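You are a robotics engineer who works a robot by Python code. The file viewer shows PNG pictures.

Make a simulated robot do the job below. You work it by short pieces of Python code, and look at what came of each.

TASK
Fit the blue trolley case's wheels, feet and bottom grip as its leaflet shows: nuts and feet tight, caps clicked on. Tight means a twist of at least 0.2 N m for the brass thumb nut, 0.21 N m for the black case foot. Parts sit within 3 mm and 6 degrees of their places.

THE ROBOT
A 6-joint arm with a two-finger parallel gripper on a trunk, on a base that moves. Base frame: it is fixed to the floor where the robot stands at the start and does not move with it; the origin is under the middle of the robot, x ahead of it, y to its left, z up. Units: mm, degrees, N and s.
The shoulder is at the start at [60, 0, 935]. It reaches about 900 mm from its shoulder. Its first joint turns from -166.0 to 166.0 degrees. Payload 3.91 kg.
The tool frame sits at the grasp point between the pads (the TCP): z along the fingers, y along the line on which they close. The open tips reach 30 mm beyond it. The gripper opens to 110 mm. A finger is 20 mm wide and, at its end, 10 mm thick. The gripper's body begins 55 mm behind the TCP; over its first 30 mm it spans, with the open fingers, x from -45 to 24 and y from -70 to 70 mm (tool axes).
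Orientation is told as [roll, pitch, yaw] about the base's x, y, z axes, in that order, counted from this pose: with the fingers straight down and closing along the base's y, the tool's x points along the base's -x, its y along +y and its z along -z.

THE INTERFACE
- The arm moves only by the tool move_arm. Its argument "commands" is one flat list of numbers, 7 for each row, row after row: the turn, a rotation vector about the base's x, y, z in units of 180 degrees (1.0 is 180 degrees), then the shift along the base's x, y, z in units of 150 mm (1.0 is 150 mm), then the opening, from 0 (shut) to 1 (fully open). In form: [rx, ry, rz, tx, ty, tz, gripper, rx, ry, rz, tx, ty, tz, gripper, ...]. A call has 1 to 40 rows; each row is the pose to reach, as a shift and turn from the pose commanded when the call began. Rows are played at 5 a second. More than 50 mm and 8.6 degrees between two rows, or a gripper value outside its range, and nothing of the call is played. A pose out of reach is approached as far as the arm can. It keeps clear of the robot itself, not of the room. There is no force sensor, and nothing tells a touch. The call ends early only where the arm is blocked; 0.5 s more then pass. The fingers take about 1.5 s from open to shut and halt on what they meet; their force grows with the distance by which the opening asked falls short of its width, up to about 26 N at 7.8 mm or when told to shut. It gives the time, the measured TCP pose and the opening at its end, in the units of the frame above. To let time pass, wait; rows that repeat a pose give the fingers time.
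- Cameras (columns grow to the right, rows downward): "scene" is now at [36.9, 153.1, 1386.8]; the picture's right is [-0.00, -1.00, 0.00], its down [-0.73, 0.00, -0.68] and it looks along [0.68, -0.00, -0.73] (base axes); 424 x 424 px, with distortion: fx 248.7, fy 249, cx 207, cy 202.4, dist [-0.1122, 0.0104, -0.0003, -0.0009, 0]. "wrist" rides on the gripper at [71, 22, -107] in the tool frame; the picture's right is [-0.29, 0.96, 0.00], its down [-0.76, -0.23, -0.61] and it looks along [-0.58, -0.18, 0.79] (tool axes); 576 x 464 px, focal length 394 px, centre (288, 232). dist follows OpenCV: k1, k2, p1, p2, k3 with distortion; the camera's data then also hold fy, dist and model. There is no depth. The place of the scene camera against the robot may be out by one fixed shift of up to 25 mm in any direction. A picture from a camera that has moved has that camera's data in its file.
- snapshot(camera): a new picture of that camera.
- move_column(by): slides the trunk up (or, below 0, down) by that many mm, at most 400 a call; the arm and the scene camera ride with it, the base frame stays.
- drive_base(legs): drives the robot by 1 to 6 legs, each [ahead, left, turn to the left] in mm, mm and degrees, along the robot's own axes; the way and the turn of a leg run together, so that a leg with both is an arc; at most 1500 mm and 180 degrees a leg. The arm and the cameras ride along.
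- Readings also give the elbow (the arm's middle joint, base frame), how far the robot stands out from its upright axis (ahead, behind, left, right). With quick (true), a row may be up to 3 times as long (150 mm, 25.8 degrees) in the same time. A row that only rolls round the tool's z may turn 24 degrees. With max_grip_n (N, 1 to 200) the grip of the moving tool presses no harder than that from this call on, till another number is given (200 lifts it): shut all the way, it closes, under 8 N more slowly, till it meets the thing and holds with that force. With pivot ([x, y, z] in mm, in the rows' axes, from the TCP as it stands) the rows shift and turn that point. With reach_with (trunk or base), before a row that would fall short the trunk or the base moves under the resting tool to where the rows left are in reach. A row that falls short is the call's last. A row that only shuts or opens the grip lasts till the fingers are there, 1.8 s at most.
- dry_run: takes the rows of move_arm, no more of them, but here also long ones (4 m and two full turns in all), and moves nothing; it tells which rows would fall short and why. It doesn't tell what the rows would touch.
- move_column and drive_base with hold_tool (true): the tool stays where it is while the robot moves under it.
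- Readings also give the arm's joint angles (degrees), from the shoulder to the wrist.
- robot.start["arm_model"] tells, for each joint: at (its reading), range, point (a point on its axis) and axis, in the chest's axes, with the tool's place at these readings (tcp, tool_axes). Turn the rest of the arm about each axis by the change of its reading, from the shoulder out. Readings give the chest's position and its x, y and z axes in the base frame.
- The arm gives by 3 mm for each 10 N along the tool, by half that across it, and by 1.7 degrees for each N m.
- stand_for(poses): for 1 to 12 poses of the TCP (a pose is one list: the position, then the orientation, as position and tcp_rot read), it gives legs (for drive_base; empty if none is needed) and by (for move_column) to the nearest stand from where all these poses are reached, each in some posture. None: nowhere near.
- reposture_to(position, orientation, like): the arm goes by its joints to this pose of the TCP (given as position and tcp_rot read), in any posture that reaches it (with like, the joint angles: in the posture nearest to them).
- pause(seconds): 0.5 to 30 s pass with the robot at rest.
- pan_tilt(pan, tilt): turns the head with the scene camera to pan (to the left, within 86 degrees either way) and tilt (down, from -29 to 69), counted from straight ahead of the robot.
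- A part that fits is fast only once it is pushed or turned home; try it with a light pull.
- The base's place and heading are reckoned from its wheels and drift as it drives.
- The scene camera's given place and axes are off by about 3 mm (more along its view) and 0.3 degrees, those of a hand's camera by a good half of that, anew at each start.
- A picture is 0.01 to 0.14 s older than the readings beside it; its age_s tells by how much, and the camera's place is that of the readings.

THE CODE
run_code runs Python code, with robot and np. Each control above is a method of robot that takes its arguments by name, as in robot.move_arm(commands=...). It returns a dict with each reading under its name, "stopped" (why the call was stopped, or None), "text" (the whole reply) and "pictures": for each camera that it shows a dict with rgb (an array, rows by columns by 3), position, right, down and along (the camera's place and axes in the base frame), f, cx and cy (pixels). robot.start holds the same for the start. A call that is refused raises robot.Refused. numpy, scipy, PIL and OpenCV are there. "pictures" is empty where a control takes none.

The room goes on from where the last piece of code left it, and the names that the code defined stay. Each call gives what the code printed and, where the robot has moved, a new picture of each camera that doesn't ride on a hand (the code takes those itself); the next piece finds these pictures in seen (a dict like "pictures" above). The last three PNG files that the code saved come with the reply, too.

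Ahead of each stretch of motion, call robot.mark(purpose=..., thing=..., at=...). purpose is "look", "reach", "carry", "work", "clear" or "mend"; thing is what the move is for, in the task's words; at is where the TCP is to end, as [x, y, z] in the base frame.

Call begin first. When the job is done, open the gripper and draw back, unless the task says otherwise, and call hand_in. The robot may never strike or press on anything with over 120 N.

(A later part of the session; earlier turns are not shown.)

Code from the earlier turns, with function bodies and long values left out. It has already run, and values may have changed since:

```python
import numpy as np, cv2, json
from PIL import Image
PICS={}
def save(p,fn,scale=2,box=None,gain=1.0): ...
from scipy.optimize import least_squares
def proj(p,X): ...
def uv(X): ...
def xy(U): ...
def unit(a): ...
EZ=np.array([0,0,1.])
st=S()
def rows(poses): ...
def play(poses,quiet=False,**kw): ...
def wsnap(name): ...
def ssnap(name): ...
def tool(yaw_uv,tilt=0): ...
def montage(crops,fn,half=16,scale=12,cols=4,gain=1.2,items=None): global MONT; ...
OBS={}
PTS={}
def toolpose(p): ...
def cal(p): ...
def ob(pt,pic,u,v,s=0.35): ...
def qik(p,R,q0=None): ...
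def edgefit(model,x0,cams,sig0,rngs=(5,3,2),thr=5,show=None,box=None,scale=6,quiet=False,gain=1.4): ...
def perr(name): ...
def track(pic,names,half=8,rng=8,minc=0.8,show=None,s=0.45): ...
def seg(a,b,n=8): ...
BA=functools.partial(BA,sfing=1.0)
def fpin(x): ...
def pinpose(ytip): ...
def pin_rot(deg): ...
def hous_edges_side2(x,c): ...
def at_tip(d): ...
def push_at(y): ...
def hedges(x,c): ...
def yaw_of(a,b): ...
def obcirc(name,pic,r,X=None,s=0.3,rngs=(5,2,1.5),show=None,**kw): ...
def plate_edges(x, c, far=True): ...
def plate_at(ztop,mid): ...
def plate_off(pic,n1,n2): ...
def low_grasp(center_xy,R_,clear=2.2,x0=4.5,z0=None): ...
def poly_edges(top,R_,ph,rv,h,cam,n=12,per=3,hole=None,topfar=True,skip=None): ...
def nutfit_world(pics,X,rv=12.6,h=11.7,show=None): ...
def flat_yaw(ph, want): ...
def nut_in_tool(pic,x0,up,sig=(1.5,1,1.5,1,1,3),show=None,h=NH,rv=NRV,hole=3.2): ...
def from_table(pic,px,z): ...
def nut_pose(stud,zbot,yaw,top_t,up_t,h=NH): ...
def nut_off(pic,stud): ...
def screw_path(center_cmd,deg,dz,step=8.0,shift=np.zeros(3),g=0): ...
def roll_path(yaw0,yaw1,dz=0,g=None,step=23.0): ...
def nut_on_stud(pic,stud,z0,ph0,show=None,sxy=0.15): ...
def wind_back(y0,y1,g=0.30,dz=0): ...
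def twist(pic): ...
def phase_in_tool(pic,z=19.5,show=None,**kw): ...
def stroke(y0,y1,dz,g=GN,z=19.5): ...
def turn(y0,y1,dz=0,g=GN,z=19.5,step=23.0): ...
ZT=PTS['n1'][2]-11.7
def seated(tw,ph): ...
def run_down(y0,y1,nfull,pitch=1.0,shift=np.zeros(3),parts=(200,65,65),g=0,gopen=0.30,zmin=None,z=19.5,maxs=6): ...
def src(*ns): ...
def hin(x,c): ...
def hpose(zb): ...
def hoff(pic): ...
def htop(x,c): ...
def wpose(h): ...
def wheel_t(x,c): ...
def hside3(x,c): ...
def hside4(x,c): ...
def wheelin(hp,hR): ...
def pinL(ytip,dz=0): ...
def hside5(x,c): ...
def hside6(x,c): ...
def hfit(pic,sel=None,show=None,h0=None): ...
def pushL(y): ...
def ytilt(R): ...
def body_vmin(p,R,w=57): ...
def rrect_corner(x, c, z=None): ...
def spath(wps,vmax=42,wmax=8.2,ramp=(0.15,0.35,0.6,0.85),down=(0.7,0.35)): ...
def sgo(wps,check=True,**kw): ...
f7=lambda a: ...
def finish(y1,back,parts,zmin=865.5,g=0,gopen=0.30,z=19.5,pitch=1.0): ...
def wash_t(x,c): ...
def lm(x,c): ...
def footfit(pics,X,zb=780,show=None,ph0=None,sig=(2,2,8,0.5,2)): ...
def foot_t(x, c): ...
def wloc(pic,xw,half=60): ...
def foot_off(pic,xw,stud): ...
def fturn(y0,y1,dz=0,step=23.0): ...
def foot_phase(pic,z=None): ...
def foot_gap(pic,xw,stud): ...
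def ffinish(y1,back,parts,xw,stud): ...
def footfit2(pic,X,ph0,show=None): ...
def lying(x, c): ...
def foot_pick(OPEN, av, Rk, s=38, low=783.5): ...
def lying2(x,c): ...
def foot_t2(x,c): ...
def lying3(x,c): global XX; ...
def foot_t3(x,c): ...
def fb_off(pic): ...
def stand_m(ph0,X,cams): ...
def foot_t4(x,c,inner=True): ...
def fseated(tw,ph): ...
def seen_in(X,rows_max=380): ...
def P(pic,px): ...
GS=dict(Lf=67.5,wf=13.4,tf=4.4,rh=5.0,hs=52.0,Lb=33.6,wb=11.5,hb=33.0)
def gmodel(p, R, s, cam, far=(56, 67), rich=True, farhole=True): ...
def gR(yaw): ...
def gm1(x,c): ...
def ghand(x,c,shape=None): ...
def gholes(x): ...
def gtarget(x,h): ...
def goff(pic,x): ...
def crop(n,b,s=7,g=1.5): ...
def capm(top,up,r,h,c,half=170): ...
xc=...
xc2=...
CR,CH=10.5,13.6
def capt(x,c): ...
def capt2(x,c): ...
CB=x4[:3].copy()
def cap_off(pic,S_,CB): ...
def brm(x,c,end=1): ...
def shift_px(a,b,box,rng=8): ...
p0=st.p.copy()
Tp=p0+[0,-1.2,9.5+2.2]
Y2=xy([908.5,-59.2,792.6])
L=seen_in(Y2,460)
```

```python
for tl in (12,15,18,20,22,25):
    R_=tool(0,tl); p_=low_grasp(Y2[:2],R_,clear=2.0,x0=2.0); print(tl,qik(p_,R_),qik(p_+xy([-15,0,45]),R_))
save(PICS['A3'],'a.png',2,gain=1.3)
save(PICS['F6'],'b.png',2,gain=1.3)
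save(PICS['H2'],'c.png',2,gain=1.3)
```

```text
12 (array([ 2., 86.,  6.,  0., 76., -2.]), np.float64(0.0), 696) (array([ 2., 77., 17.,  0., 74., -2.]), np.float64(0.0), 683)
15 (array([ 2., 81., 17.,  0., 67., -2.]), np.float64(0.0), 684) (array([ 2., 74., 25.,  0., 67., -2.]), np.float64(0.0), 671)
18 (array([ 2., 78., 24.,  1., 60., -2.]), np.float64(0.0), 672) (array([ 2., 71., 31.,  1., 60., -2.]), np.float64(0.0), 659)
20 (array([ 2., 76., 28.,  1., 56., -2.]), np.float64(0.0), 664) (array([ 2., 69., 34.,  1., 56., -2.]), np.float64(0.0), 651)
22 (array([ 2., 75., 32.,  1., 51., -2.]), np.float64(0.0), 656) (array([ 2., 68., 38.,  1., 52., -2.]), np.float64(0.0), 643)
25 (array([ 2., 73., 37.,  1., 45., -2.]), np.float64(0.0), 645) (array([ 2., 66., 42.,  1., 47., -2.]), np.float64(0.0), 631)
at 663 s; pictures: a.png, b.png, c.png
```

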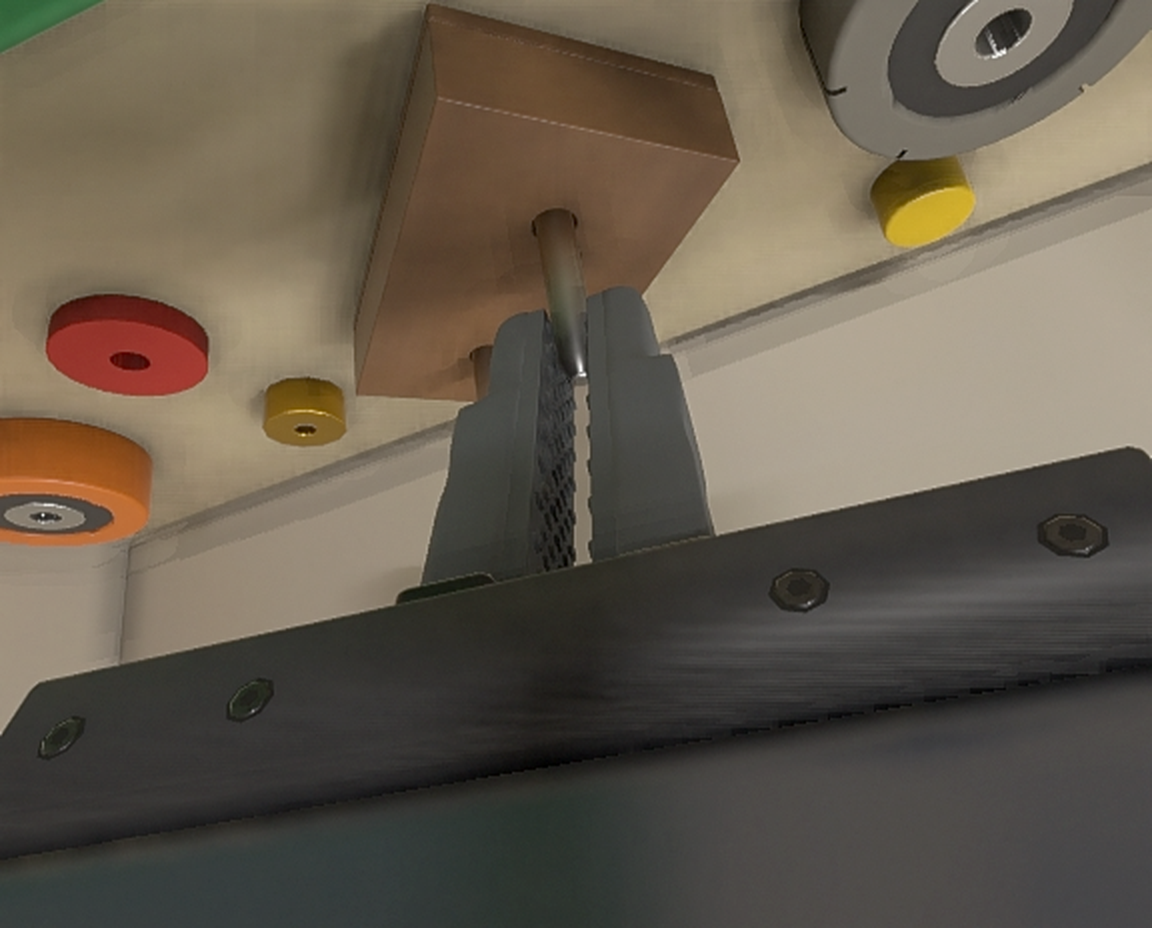

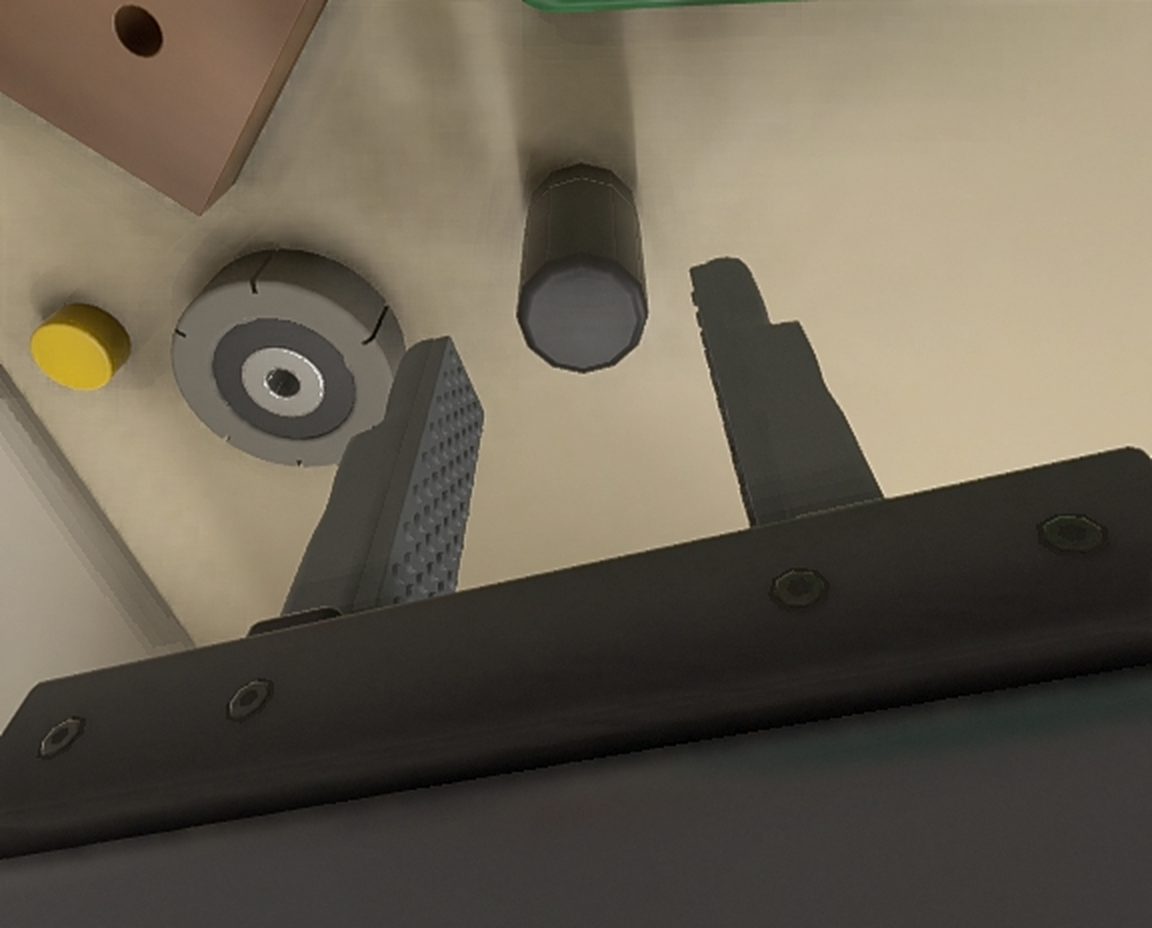

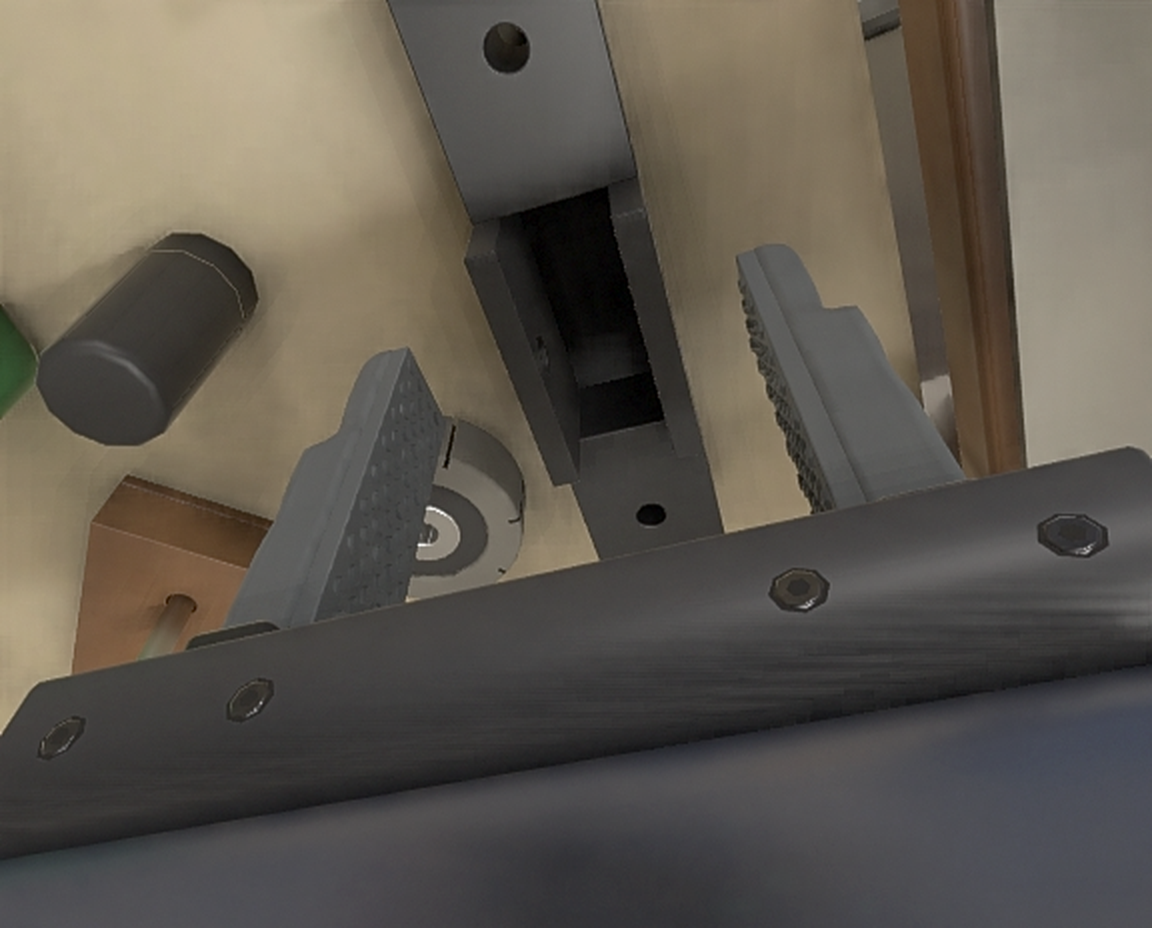

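```python
p0=st.p-[0,0,1.9]
robot.mark(purpose='clear',thing='yellow cap',at=[float(v) for v in p0+[0,0,60]])
play([(p0,st.R,0),(p0,st.R,0.33)],quiet=True); print(st.last['gripper_width'])
wsnap('Y11')
R2=tool(0,18); A=low_grasp(Y2[:2],R2,clear=1.8,x0=3.0)+xy([-8,0,36])-np.array([2.0,0,0])
robot.mark(purpose='reach',thing='yellow cap',at=[float(v) for v in A])
sgo([(p0+[0,0,42],st.R,0.34,22),(xy([535,330,922]),tool(85),0.35),(xy([610,90,925]),tool(45,4),0.36),(xy([700,-30,915]),tool(20,10),0.36),(A+xy([-25,0,35]),R2,0.36),(A,R2,0.36,22)],vmax=44)
wsnap('Z1'); save(PICS['Z1'],'a.png',2,gain=1.2); print(perr('Z1'))
save(PICS['Y11'],'b.png',6,box=(215,110,365,240),gain=1.4)
```

```text
35.8
22 every row is in reach
t 668.9 pos [866.4 234.6 847.8] err [ 3.75 -0.51 -1.55] roterr [-0.27 -0.09 -0.09] w 39.0 j [1.5, 73.6, 0.0, 26.9, 0.2, 61.5, -1.6] chest 1004.8
[ 3.4  -0.31 -1.18]
at 669 s; pictures: scene, a.png, b.png
```

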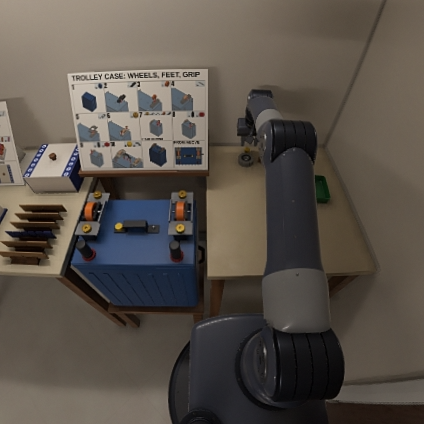

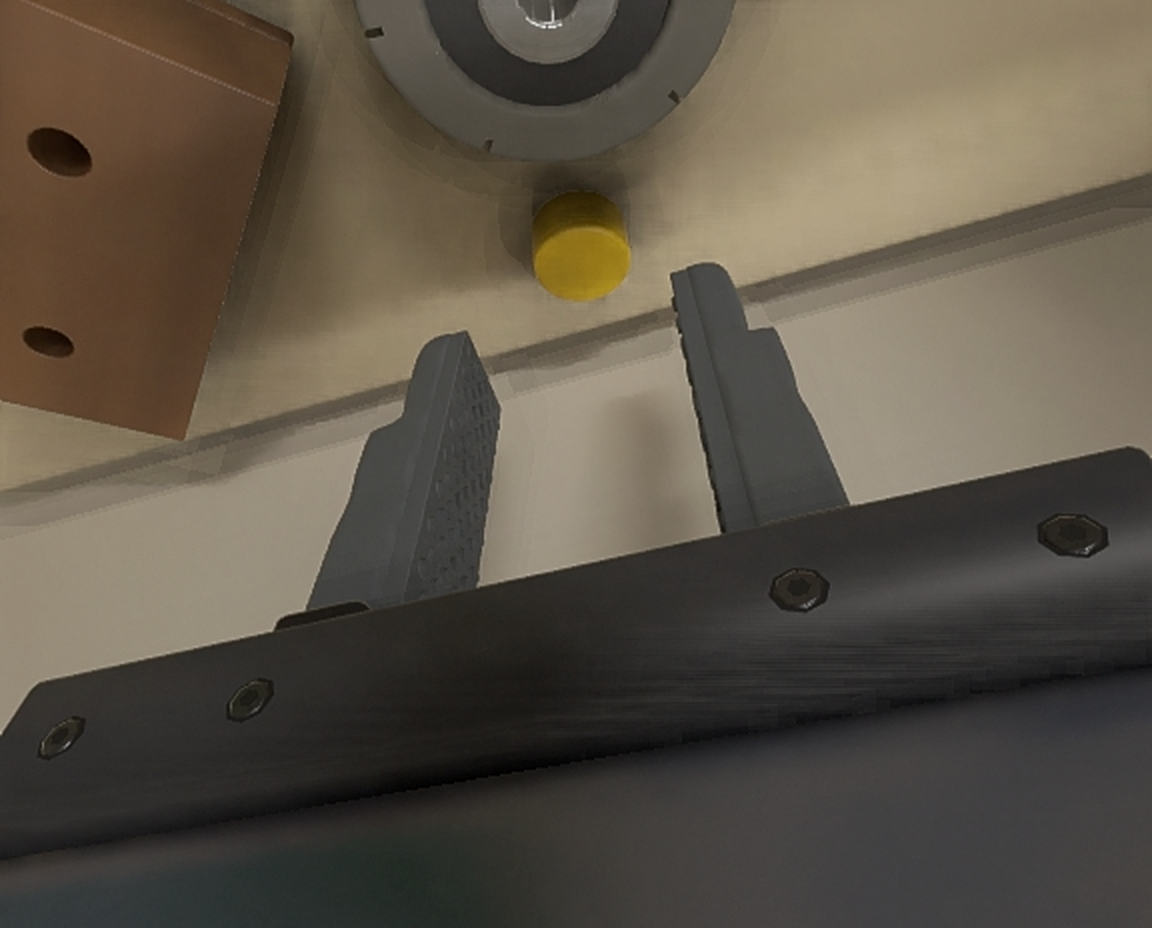

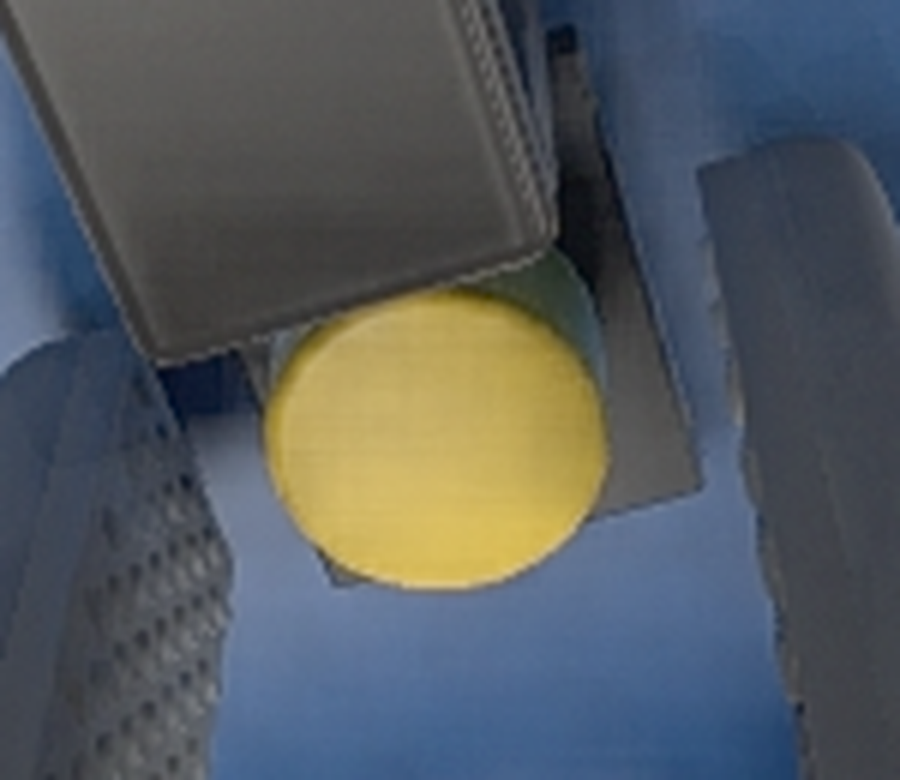

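```python
print({k:np.round(uv(v),1) for k,v in PTS.items() if uv(v)[0]>780})
def capw(x,c):
    L=capm(np.r_[x[:2],x[2]+13.57],EZ,CR,13.57,c); return [L[0],L[2]]
def capw2(x,c):
    L=capm(np.r_[x[:2],x[2]+13.57],EZ,CR,13.57,c); L=[L[0],L[2]]
    d=unit(np.r_[(c['position']-x[:3])[:2],0]); s_=np.cross(EZ,d)
    return L+[seg(x[:3]+sg*s_*CR+[0,0,2],x[:3]+sg*s_*CR+[0,0,12],6) for sg in(1,-1)]
for pic,X in(('Y1',np.r_[xc[:2],ZT]),('Y2',np.r_[xc2[:2],ZT]),('Z1',np.r_[Y2[:2],ZT]),('A3',np.r_[Y2[:2],ZT]),('F6',np.r_[Y2[:2],ZT])):
    x=edgefit(capw,X,[cal(pic)],[2,2,0.05],rngs=(5,2,1.5),thr=3,quiet=True); x_=edgefit(capw2,x,[cal(pic)],[3,3,3],rngs=(2,1.5),thr=3,quiet=True); print(pic,uv(x),uv(x_))
got=track('Z1',[k for k,v in PTS.items() if uv(v)[0]>780 and k.startswith(('blk','pin','gw','grey'))],minc=0.85)
```

```text
{'hB_ax': array([793.7,  14.7, 820.2]), 'pin1t': array([ 845.6, -134.3,  839.9]), 'red2': array([ 846.1, -259.7,  787.4]), 'or2': array([ 878.2, -337.6,  801.5]), 'n2': array([ 809.8, -350.9,  791.5]), 'n1': array([ 899. , -247.7,  791.6]), 'blk1': array([ 806.5, -136.5,  803.3]), 'blk2': array([849.5, -95.7, 803.3]), 'blk3': array([ 875.1, -208.5,  803.4]), 'pin2t': array([ 880. , -170.4,  839.9]), 'pin1h': array([ 845.1, -134.1,  803.3]), 'pin2h': array([ 879.9, -170.2,  803.2]), 'n2b': array([ 806.8, -345.1,  792. ])}
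Y1 [628.73  59.68 779.94] [628.58  59.23 780.98]
Y2 [630.32  60.14 779.93] [630.09  60.08 780.11]
Z1 [908.61 -58.12 779.9 ] [910.54 -58.45 777.44]
A3 [908.18 -59.2  779.92] [908.83 -59.13 779.47]
F6 [908.43 -59.38 779.92] [909.61 -58.55 778.34]
  trk Z1 blk2 -0.01 [-6.5   2.75] A3 REJ
  trk Z1 pin1h 0.94 [6.25 0.75] A4 
  trk Z1 pin2h 0.75 [ 3.75 -1.  ] A2 REJ
at 669 s; pictures: none, as the robot has not moved
```

```python
OBS['pin1h'].pop('Z1',None)
c=cal('Z1'); print({k:proj(c,PTS[k])[0] for k in('blk2','pin1h','pin2h')})
montage([('Z1',138,52),('Z1',30,76),('Z1',24,171),('Z1',290,125)],'a.png',half=24,scale=8,items=[(PTS[k],(0,255,0)) for k in('blk2','pin1h','pin2h')])
```

```text
{'blk2': array([134.8 ,  52.93]), 'pin1h': array([25.65, 76.86]), 'pin2h': array([ 20.83, 172.08])}
at 669 s; pictures: a.png
```

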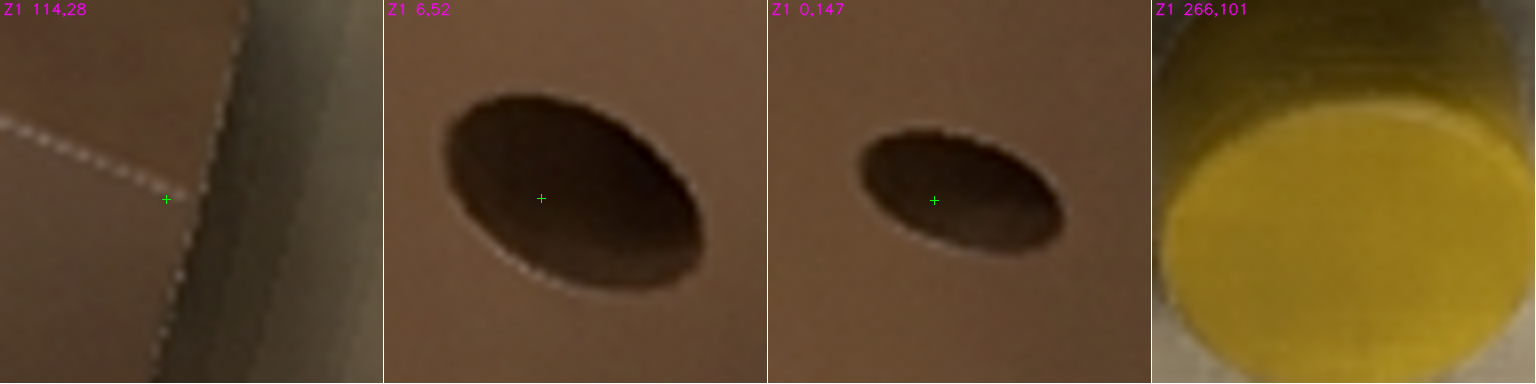

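```python
c=cal('Z1')
xz=edgefit(capw,np.r_[Y2[:2],ZT],[c],[2,2,0.02],rngs=(5,2,1.5),thr=3,quiet=True)
M=np.array([PTS['blk2'],PTS['pin1h'],PTS['pin2h'],xy([908.3,-59.3,ZT+6])]); Q=np.array([(138.6,53.1),(29.75,76.25),(24.1,171.0),proj(c,xz+[0,0,6])[0]])
o=least_squares(lambda d:np.r_[((proj(c,M+d)-Q)/0.5).ravel(),d/1.0],np.zeros(3)); print(uv(o.x),(o.fun*0.5).round(1))
dZ=o.x.copy()
xz=edgefit(capw,np.r_[xz[:2],ZT+dZ[2]],[c],[2,2,0.02],rngs=(3,2,1.5),thr=3,show='a.png'); print(uv(xz))
```

```text
[ 0.5   1.03 -0.43] [ 0.1 -0.5  0.   0.2  0.   0.5 -0.3 -0.2  0.1  0.6 -0.2]
edgefit [878.34 240.9  779.5 ] n 40 med 0.48 inl 0.9
[908.91 -58.18 779.5 ]
at 669 s; pictures: a.png
```

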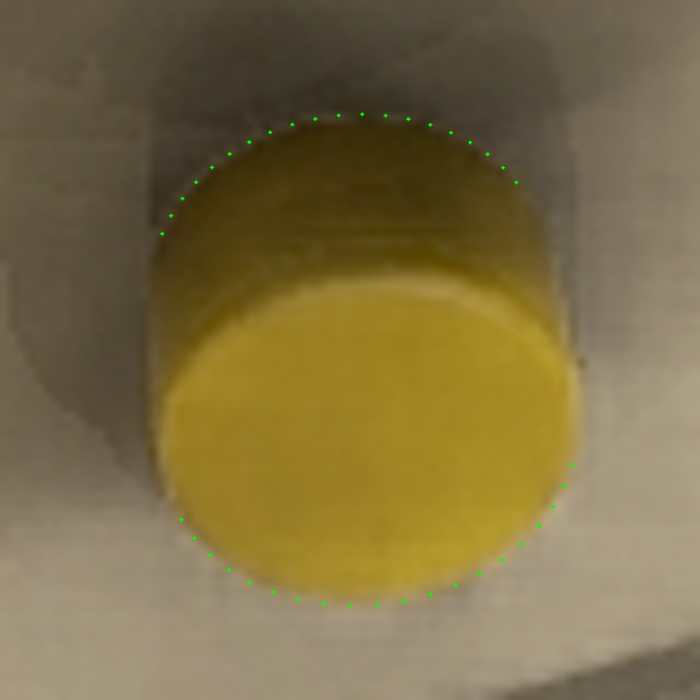

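```python
Gp=low_grasp(xz[:2],R2,clear=1.9,x0=3.0,z0=779.5)-np.array([3.2,-0.3,-1.1]); print(uv(Gp),uv(st.p))
robot.mark(purpose='reach',thing='yellow cap',at=[float(v) for v in Gp])
sgo([(Gp+xy([-1.5,0,16]),R2,0.34),(Gp,R2,0.33)],vmax=10,ramp=(0.5,),down=(0.7,0.35))
wsnap('Z2'); c=cal('Z2'); print(perr('Z2'),{k:proj(c,PTS[k])[0] for k in('blk2','pin1h','pin2h')})
save(PICS['Z2'],'a.png',2,gain=1.3)
xz2=edgefit(capw,xz,[c],[2,2,0.02],rngs=(4,2,1.5),thr=3,show='b.png'); tp,tR=toolpose(PICS['Z2']); print(tR.T@(xz2-tp),(tp+tR@[10,0,30])[2])
```

```text
[899.57 -56.85 814.12] [892.19 -58.55 849.35]
6 every row is in reach
t 670.4 pos [871.6 238.9 814.4] err [ 2.53 -0.22  0.28] roterr [-0.46  0.16 -0.22] w 37.3 j [1.2, 78.1, 0.0, 23.8, 0.0, 60.4, -1.3] chest 1004.8
[ 1.83  0.06 -0.06] {'blk2': array([ 95.29, 105.99]), 'pin1h': array([-36.31, 133.29]), 'pin2h': array([-27.11, 230.98])}
edgefit [877.9  240.11 779.5 ] n 40 med 0.16 inl 1.0
[ 3.92 -1.17 35.04] 782.4412339738146
at 670 s; pictures: scene, a.png, b.png
```

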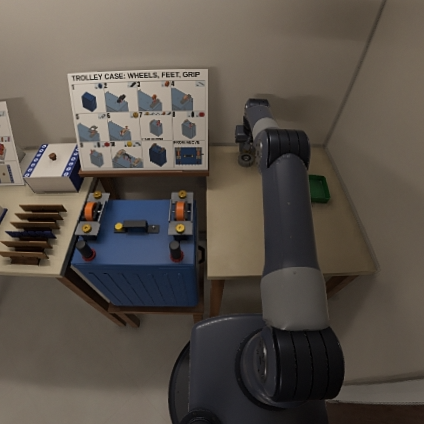

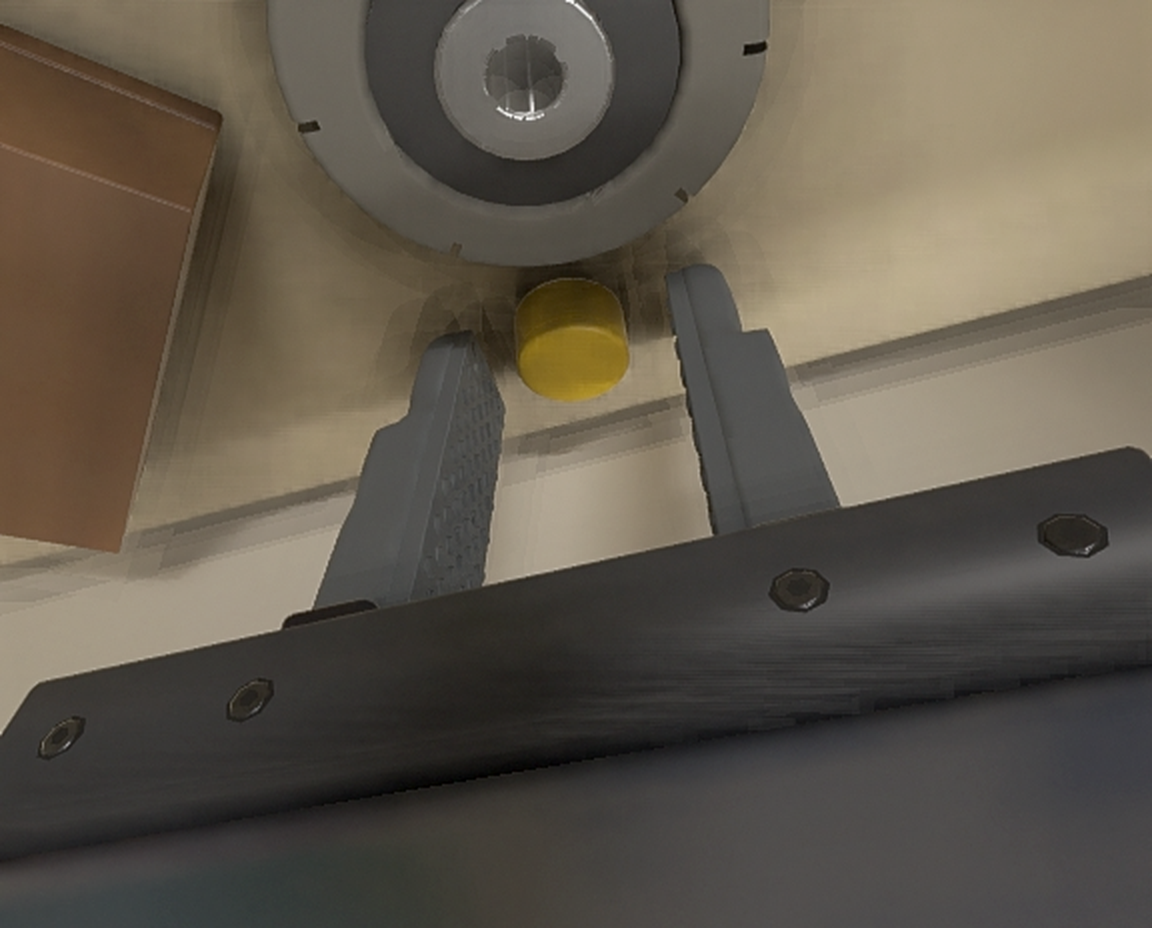

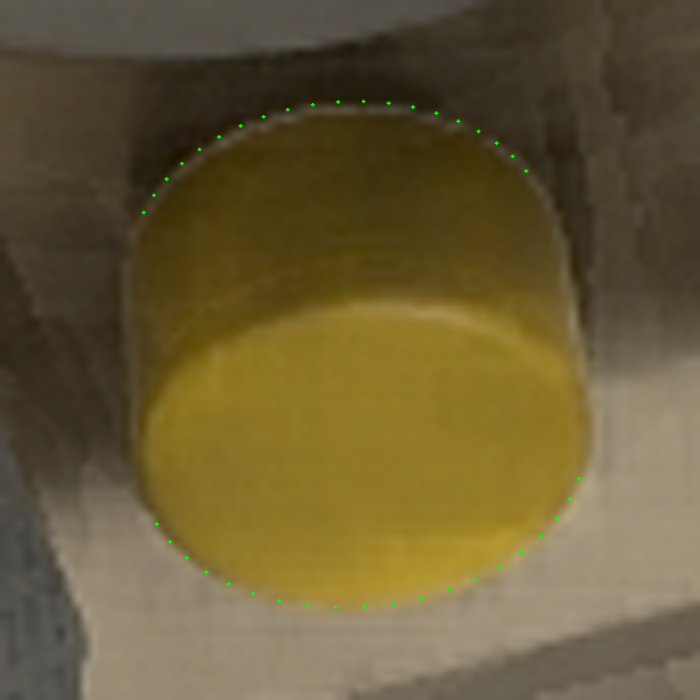

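```python
Gp=st.p+xy([0,-1.3,-1.1])
robot.mark(purpose='reach',thing='yellow cap',at=[float(v) for v in Gp])
play([(Gp,R2,0.31),(Gp,R2,0),(Gp,R2,0),(Gp,R2,0)])
wsnap('Z3')
p0=st.p.copy(); Lp=p0+xy([-14,0,66])
robot.mark(purpose='carry',thing='yellow cap',at=[float(v) for v in Lp])
sgo([(p0+xy([-2,0,26]),st.R,0),(Lp,st.R,0)],vmax=12,ramp=(0.2,0.5,0.8))
wsnap('Z4')
Image.fromarray(np.hstack([crop(n,(235,115,345,225),7,1.4) for n in('Z3','Z4')])).save('a.png')
xz3=edgefit(capw,xz2,[cal('Z3')],[2,2,0.02],rngs=(4,2,1.5),thr=3); tp,tR=toolpose(PICS['Z3']); b_t=tR.T@(xz3-tp); up_t=tR.T@EZ; print(b_t,up_t,(tp+tR@[10,0,30])[2],proj(cal('Z3'),PTS['blk2']))
```

```text
t 671.5 pos [871.8 237.8 814. ] err [ 2.31 -0.09  0.98] roterr [-0.58  0.22 -0.25] w 21.1 j [1.3, 78.2, 0.0, 23.7, 0.0, 60.4, -1.5] chest 1004.8
9 every row is in reach
t 673.6 pos [858.  233.8 878.8] err [ 1.75  0.47 -0.22] roterr [-0.58  0.22 -0.25] w 21.1 j [1.3, 70.0, 0.0, 28.9, 0.0, 63.4, -1.4] chest 1004.8
edgefit [878.54 239.56 779.5 ] n 40 med 0.23 inl 0.95
[ 3.23  0.29 34.63] [-0.3  -0.01 -0.95] 781.8678602687481 [[102.1  105.14]]
at 674 s; pictures: scene, a.png
```

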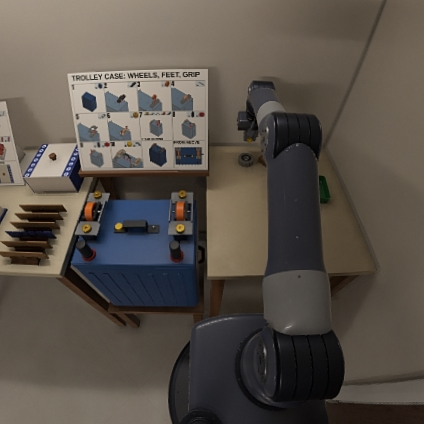

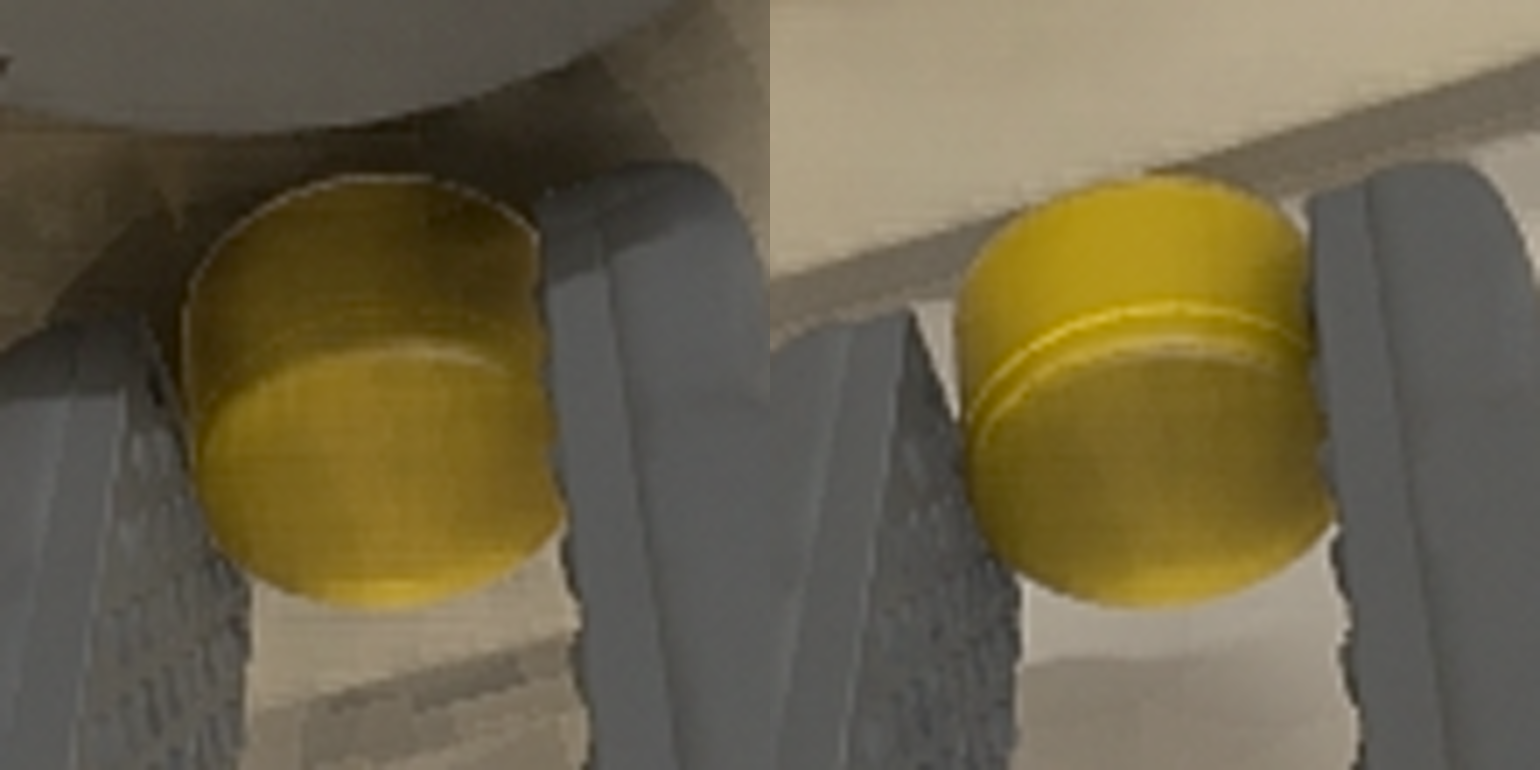

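```python
CB2=b_t.copy(); SR=PTS['gRt']
R3=tool(90,17.6)
Tp=SR+[0,0,17]-R3@CB2-np.array([2.5,0.2,0]); print(uv(Tp))
robot.mark(purpose='carry',thing='yellow cap',at=[float(v) for v in Tp])
sgo([(xy([820,-55,912]),tool(8,17.8),0),(xy([660,10,928]),tool(48,17.6),0),(xy([560,190,928]),tool(86,17.6),0),(Tp+xy([2,-4,42]),R3,0),(Tp,R3,0,16)],vmax=30,wmax=7,ramp=(0.1,0.25,0.45,0.65,0.85))
wsnap('Z5'); save(PICS['Z5'],'a.png',2,gain=1.2); print(perr('Z5'),proj(cal('Z5'),SR))
Image.fromarray(np.hstack([crop(n,(235,90,345,225),7,1.2) for n in('Z4','Z5')])).save('b.png')
montage([('Z3',102,105)],'c.png',half=16,scale=12,cols=1,items=[(PTS['blk2'],(0,255,0))])
```

```text
[527.72 252.48 865.29]
24 every row is in reach
t 678.8 pos [418.9 409.4 865.6] err [ 2.13 -1.14  0.31] roterr [-0.09 -0.03  0.  ] w 21.1 j [-32.6, 38.1, 0.0, 94.2, 23.1, 40.2, -74.3] chest 1004.5
[ 1.83 -0.44 -0.06] [[283.25 133.13]]
at 679 s; pictures: scene, a.png, b.png, c.png
```

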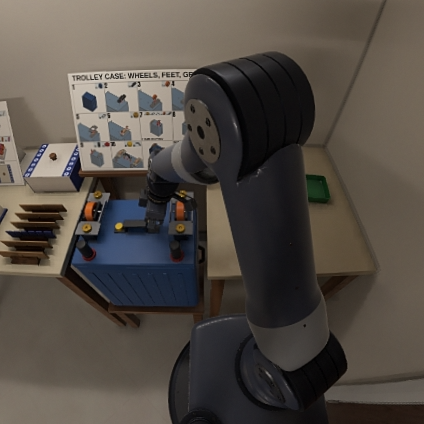

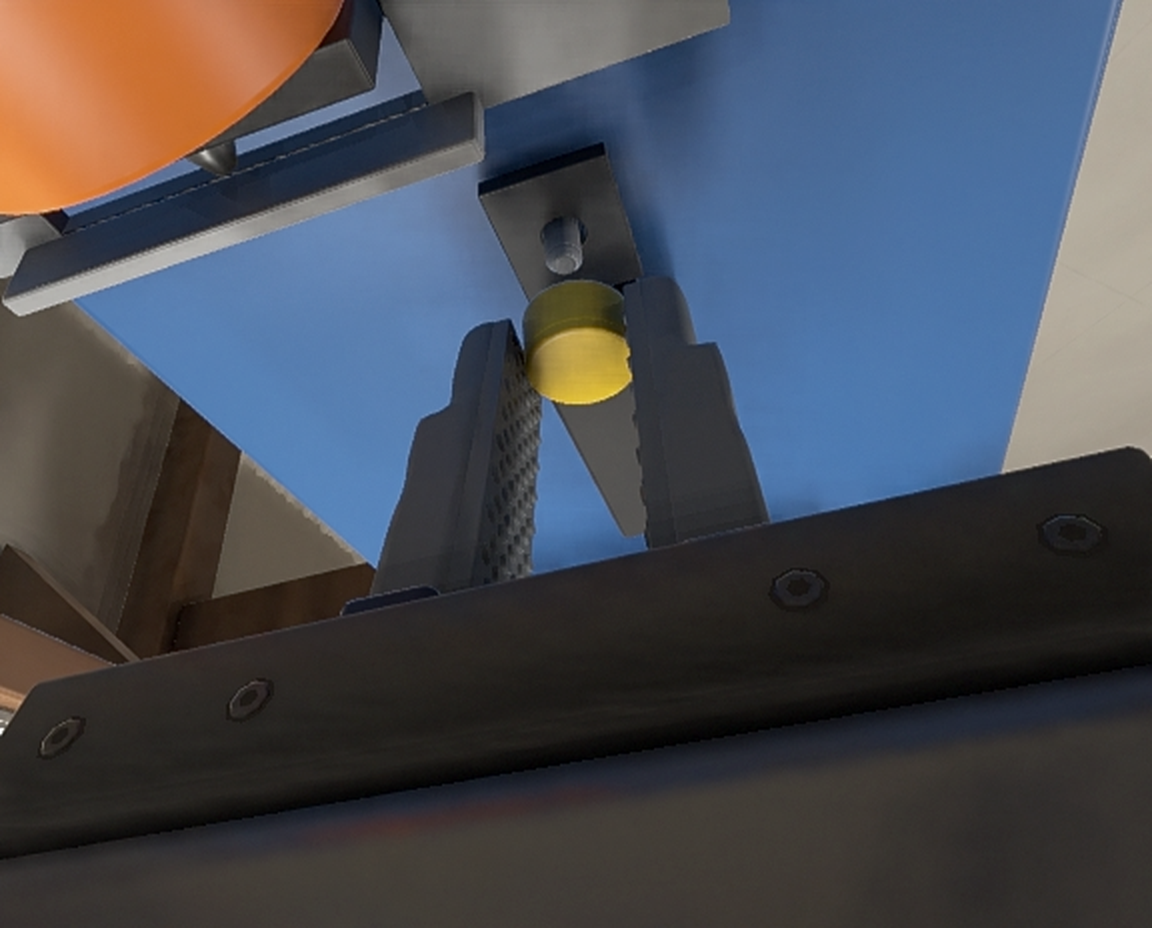

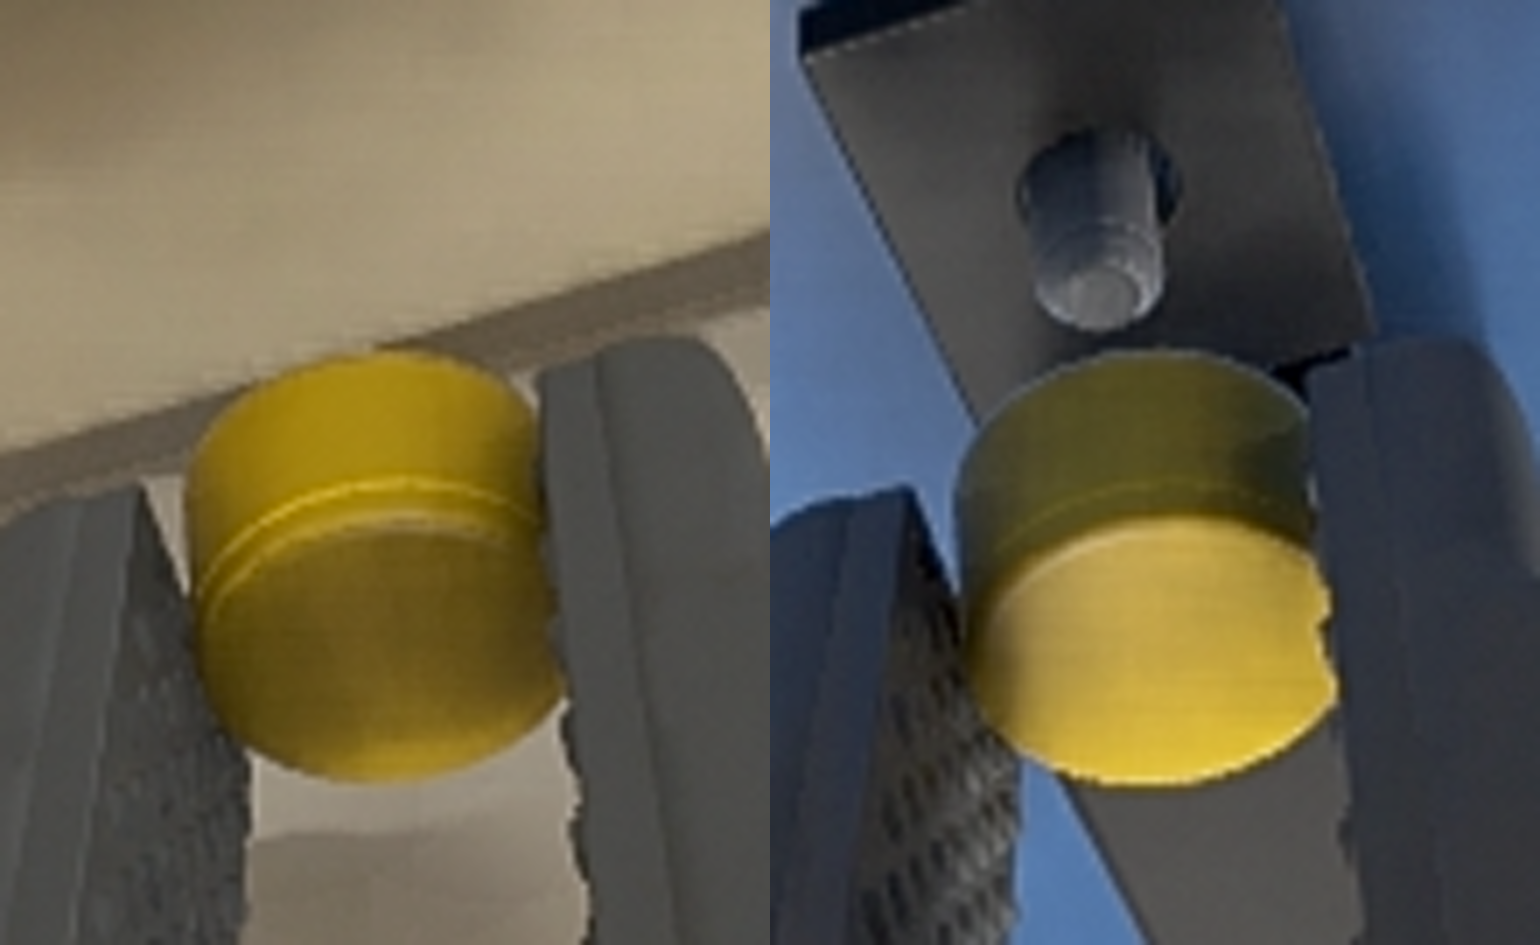

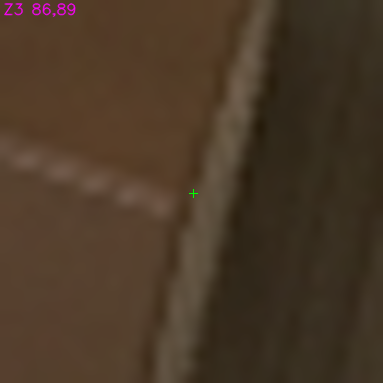

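```python
ob('gRt','Z5',282.3,131.9,0.3); BA(only=['gR'])
SR=PTS['gRt']
def cap_off2(pic):
    tp,tR=toolpose(PICS[pic]); o=tp+tR@CB2-SR; print('cap bottom - tip',uv(o),'tilt',uv(tR@up_t)[:2]*57.3,'err',perr(pic)); return o
o=cap_off2('Z5')
def flm(x,c):
    p=(PTS['gLt']+PTS['gRt'])/2; p=np.r_[p[:2],800.4]+x[:3]; R=gR(90.69); T=lambda L:p+np.asarray(L)@R.T; s=GS
    return [T(seg([-s['Lf'],-12,0],[-s['Lf'],12,0],14)),T(seg([-s['Lf'],-12,s['tf']],[-s['Lf'],12,s['tf']],14)),T(seg([-67,-s['wf'],s['tf']],[-58,-s['wf'],s['tf']],8)),T(seg([-67,s['wf'],s['tf']],[-58,s['wf'],s['tf']],8))]
f5=edgefit(flm,[0,0,0],[cal('Z5')],[2,2,0.01],rngs=(3,2,1.5),thr=3,show='c.png')
Tp=st.p-np.r_[o[:2],o[2]-2]
robot.mark(purpose='carry',thing='yellow cap',at=[float(v) for v in Tp])
sgo([(np.r_[Tp[:2],st.p[2]-7],st.R,0),(Tp,st.R,0)],vmax=6,ramp=(0.5,),check=False)
wsnap('Z6'); o=cap_off2('Z6'); f6=edgefit(flm,f5,[cal('Z6')],[2,2,0.01],rngs=(3,2,1.5),thr=3,show='b.png'); print('corr',uv(o-(f6-f5)))
save(PICS['Z6'],'a.png',4,box=(180,60,420,260),gain=1.2)
```

```text
HE [ 2.28 -0.28 -2.01  0.06  0.01  0.02] f -0.0 dq [-0. -0.  0.  0. -0.  0.] fing [-0.22  0.73 -0.67] chi2 289.9 px 0.17 tool px 0.88 pose rms [0.4  0.39 0.34 0.01 0.01 0.01]
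  gRt [529.88 259.23 814.29] [0.1  0.12 0.18]
cap bottom - tip [-1.02  0.01 17.26] tilt [0.33 0.1 ] err [ 1.49 -0.11  0.25]
edgefit [-0.38 -0.23  0.  ] n 44 med 0.11 inl 0.98
t 680.0 pos [419.4 409.7 850.9] err [ 1.66 -1.16  0.87] roterr [ 0.06 -0.18 -0.16] w 21.1 j [-32.4, 39.9, 0.0, 94.4, 24.1, 38.4, -75.7] chest 1004.5
cap bottom - tip [0.29 0.05 2.26] tilt [0.28 0.05] err [ 1.72 -0.01  0.51]
edgefit [-0.58 -0.26 -0.  ] n 44 med 0.21 inl 0.95
corr [0.49 0.01 2.26]
at 680 s; pictures: scene, c.png, b.png, a.png
```

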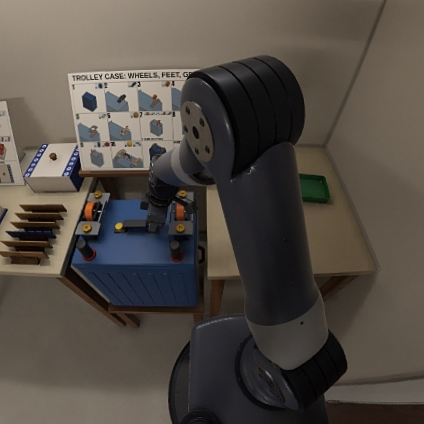

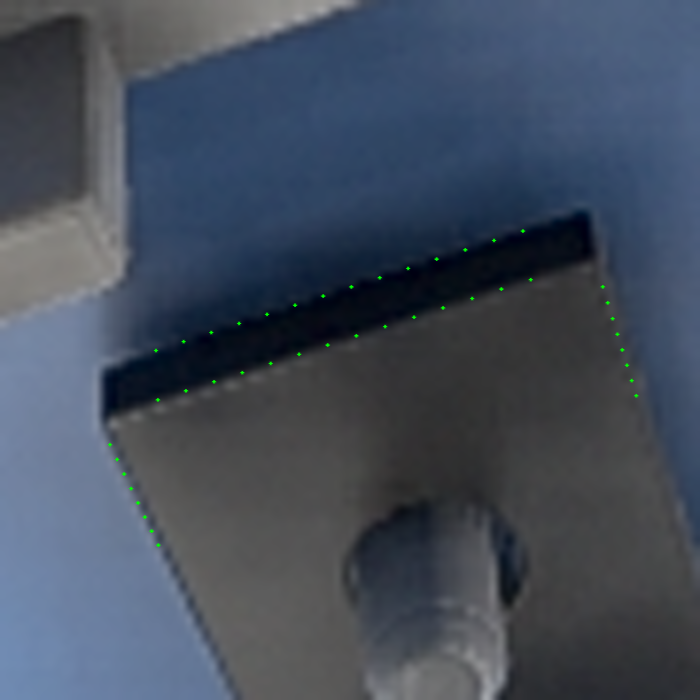

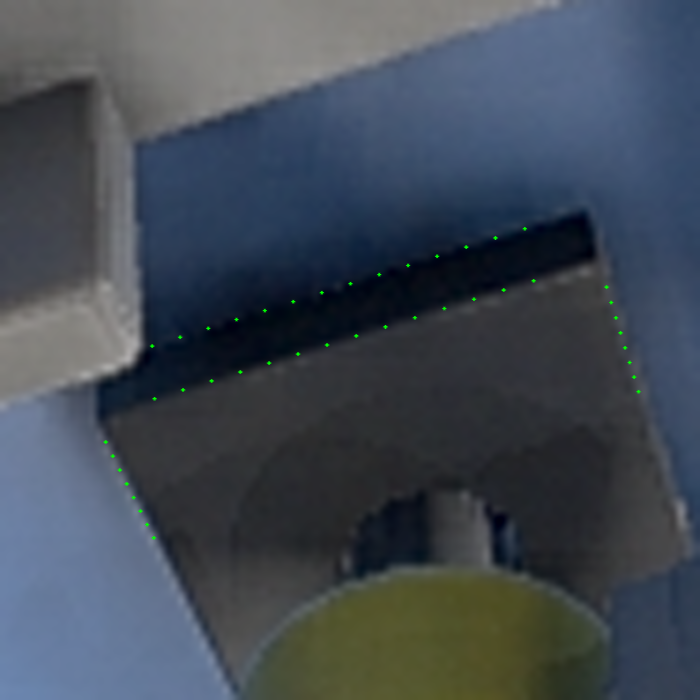

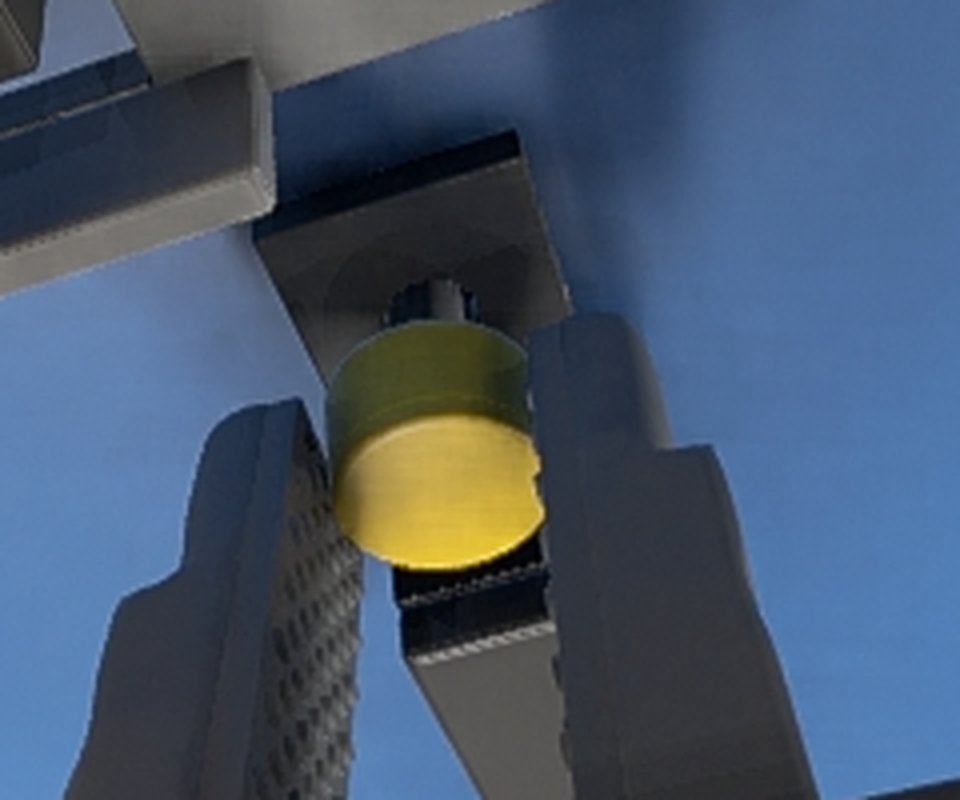

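```python
oc=o-(f6-f5)
Tp=st.p-np.r_[oc[:2]*0.8,oc[2]+9.4]
robot.mark(purpose='work',thing='yellow cap',at=[float(v) for v in Tp])
p0=st.p.copy()
play([(np.r_[Tp[:2],p0[2]+(Tp[2]-p0[2])*t],st.R,0) for t in(0.12,0.35,0.6,0.85,1)])
wsnap('Z7'); o=cap_off2('Z7')
print('cap',shift_px('Z6','Z7',(275,180,310,206)))
Image.fromarray(np.hstack([crop(n,(235,90,345,225),7,1.4) for n in('Z6','Z7')])).save('a.png')
```

```text
t 681.2 pos [420.  410.9 839.2] err [2.64 0.18 0.83] roterr [-0.13 -0.25 -0.16] w 21.1 j [-32.4, 41.3, 0.0, 94.6, 24.9, 37.0, -76.7] chest 1004.5
cap bottom - tip [ 0.14  0.02 -8.23] tilt [0.26 0.19] err [1.92 0.14 1.7 ]
cap (array([-0.17,  0.  ]), 0.99)
at 681 s; pictures: scene, a.png
```

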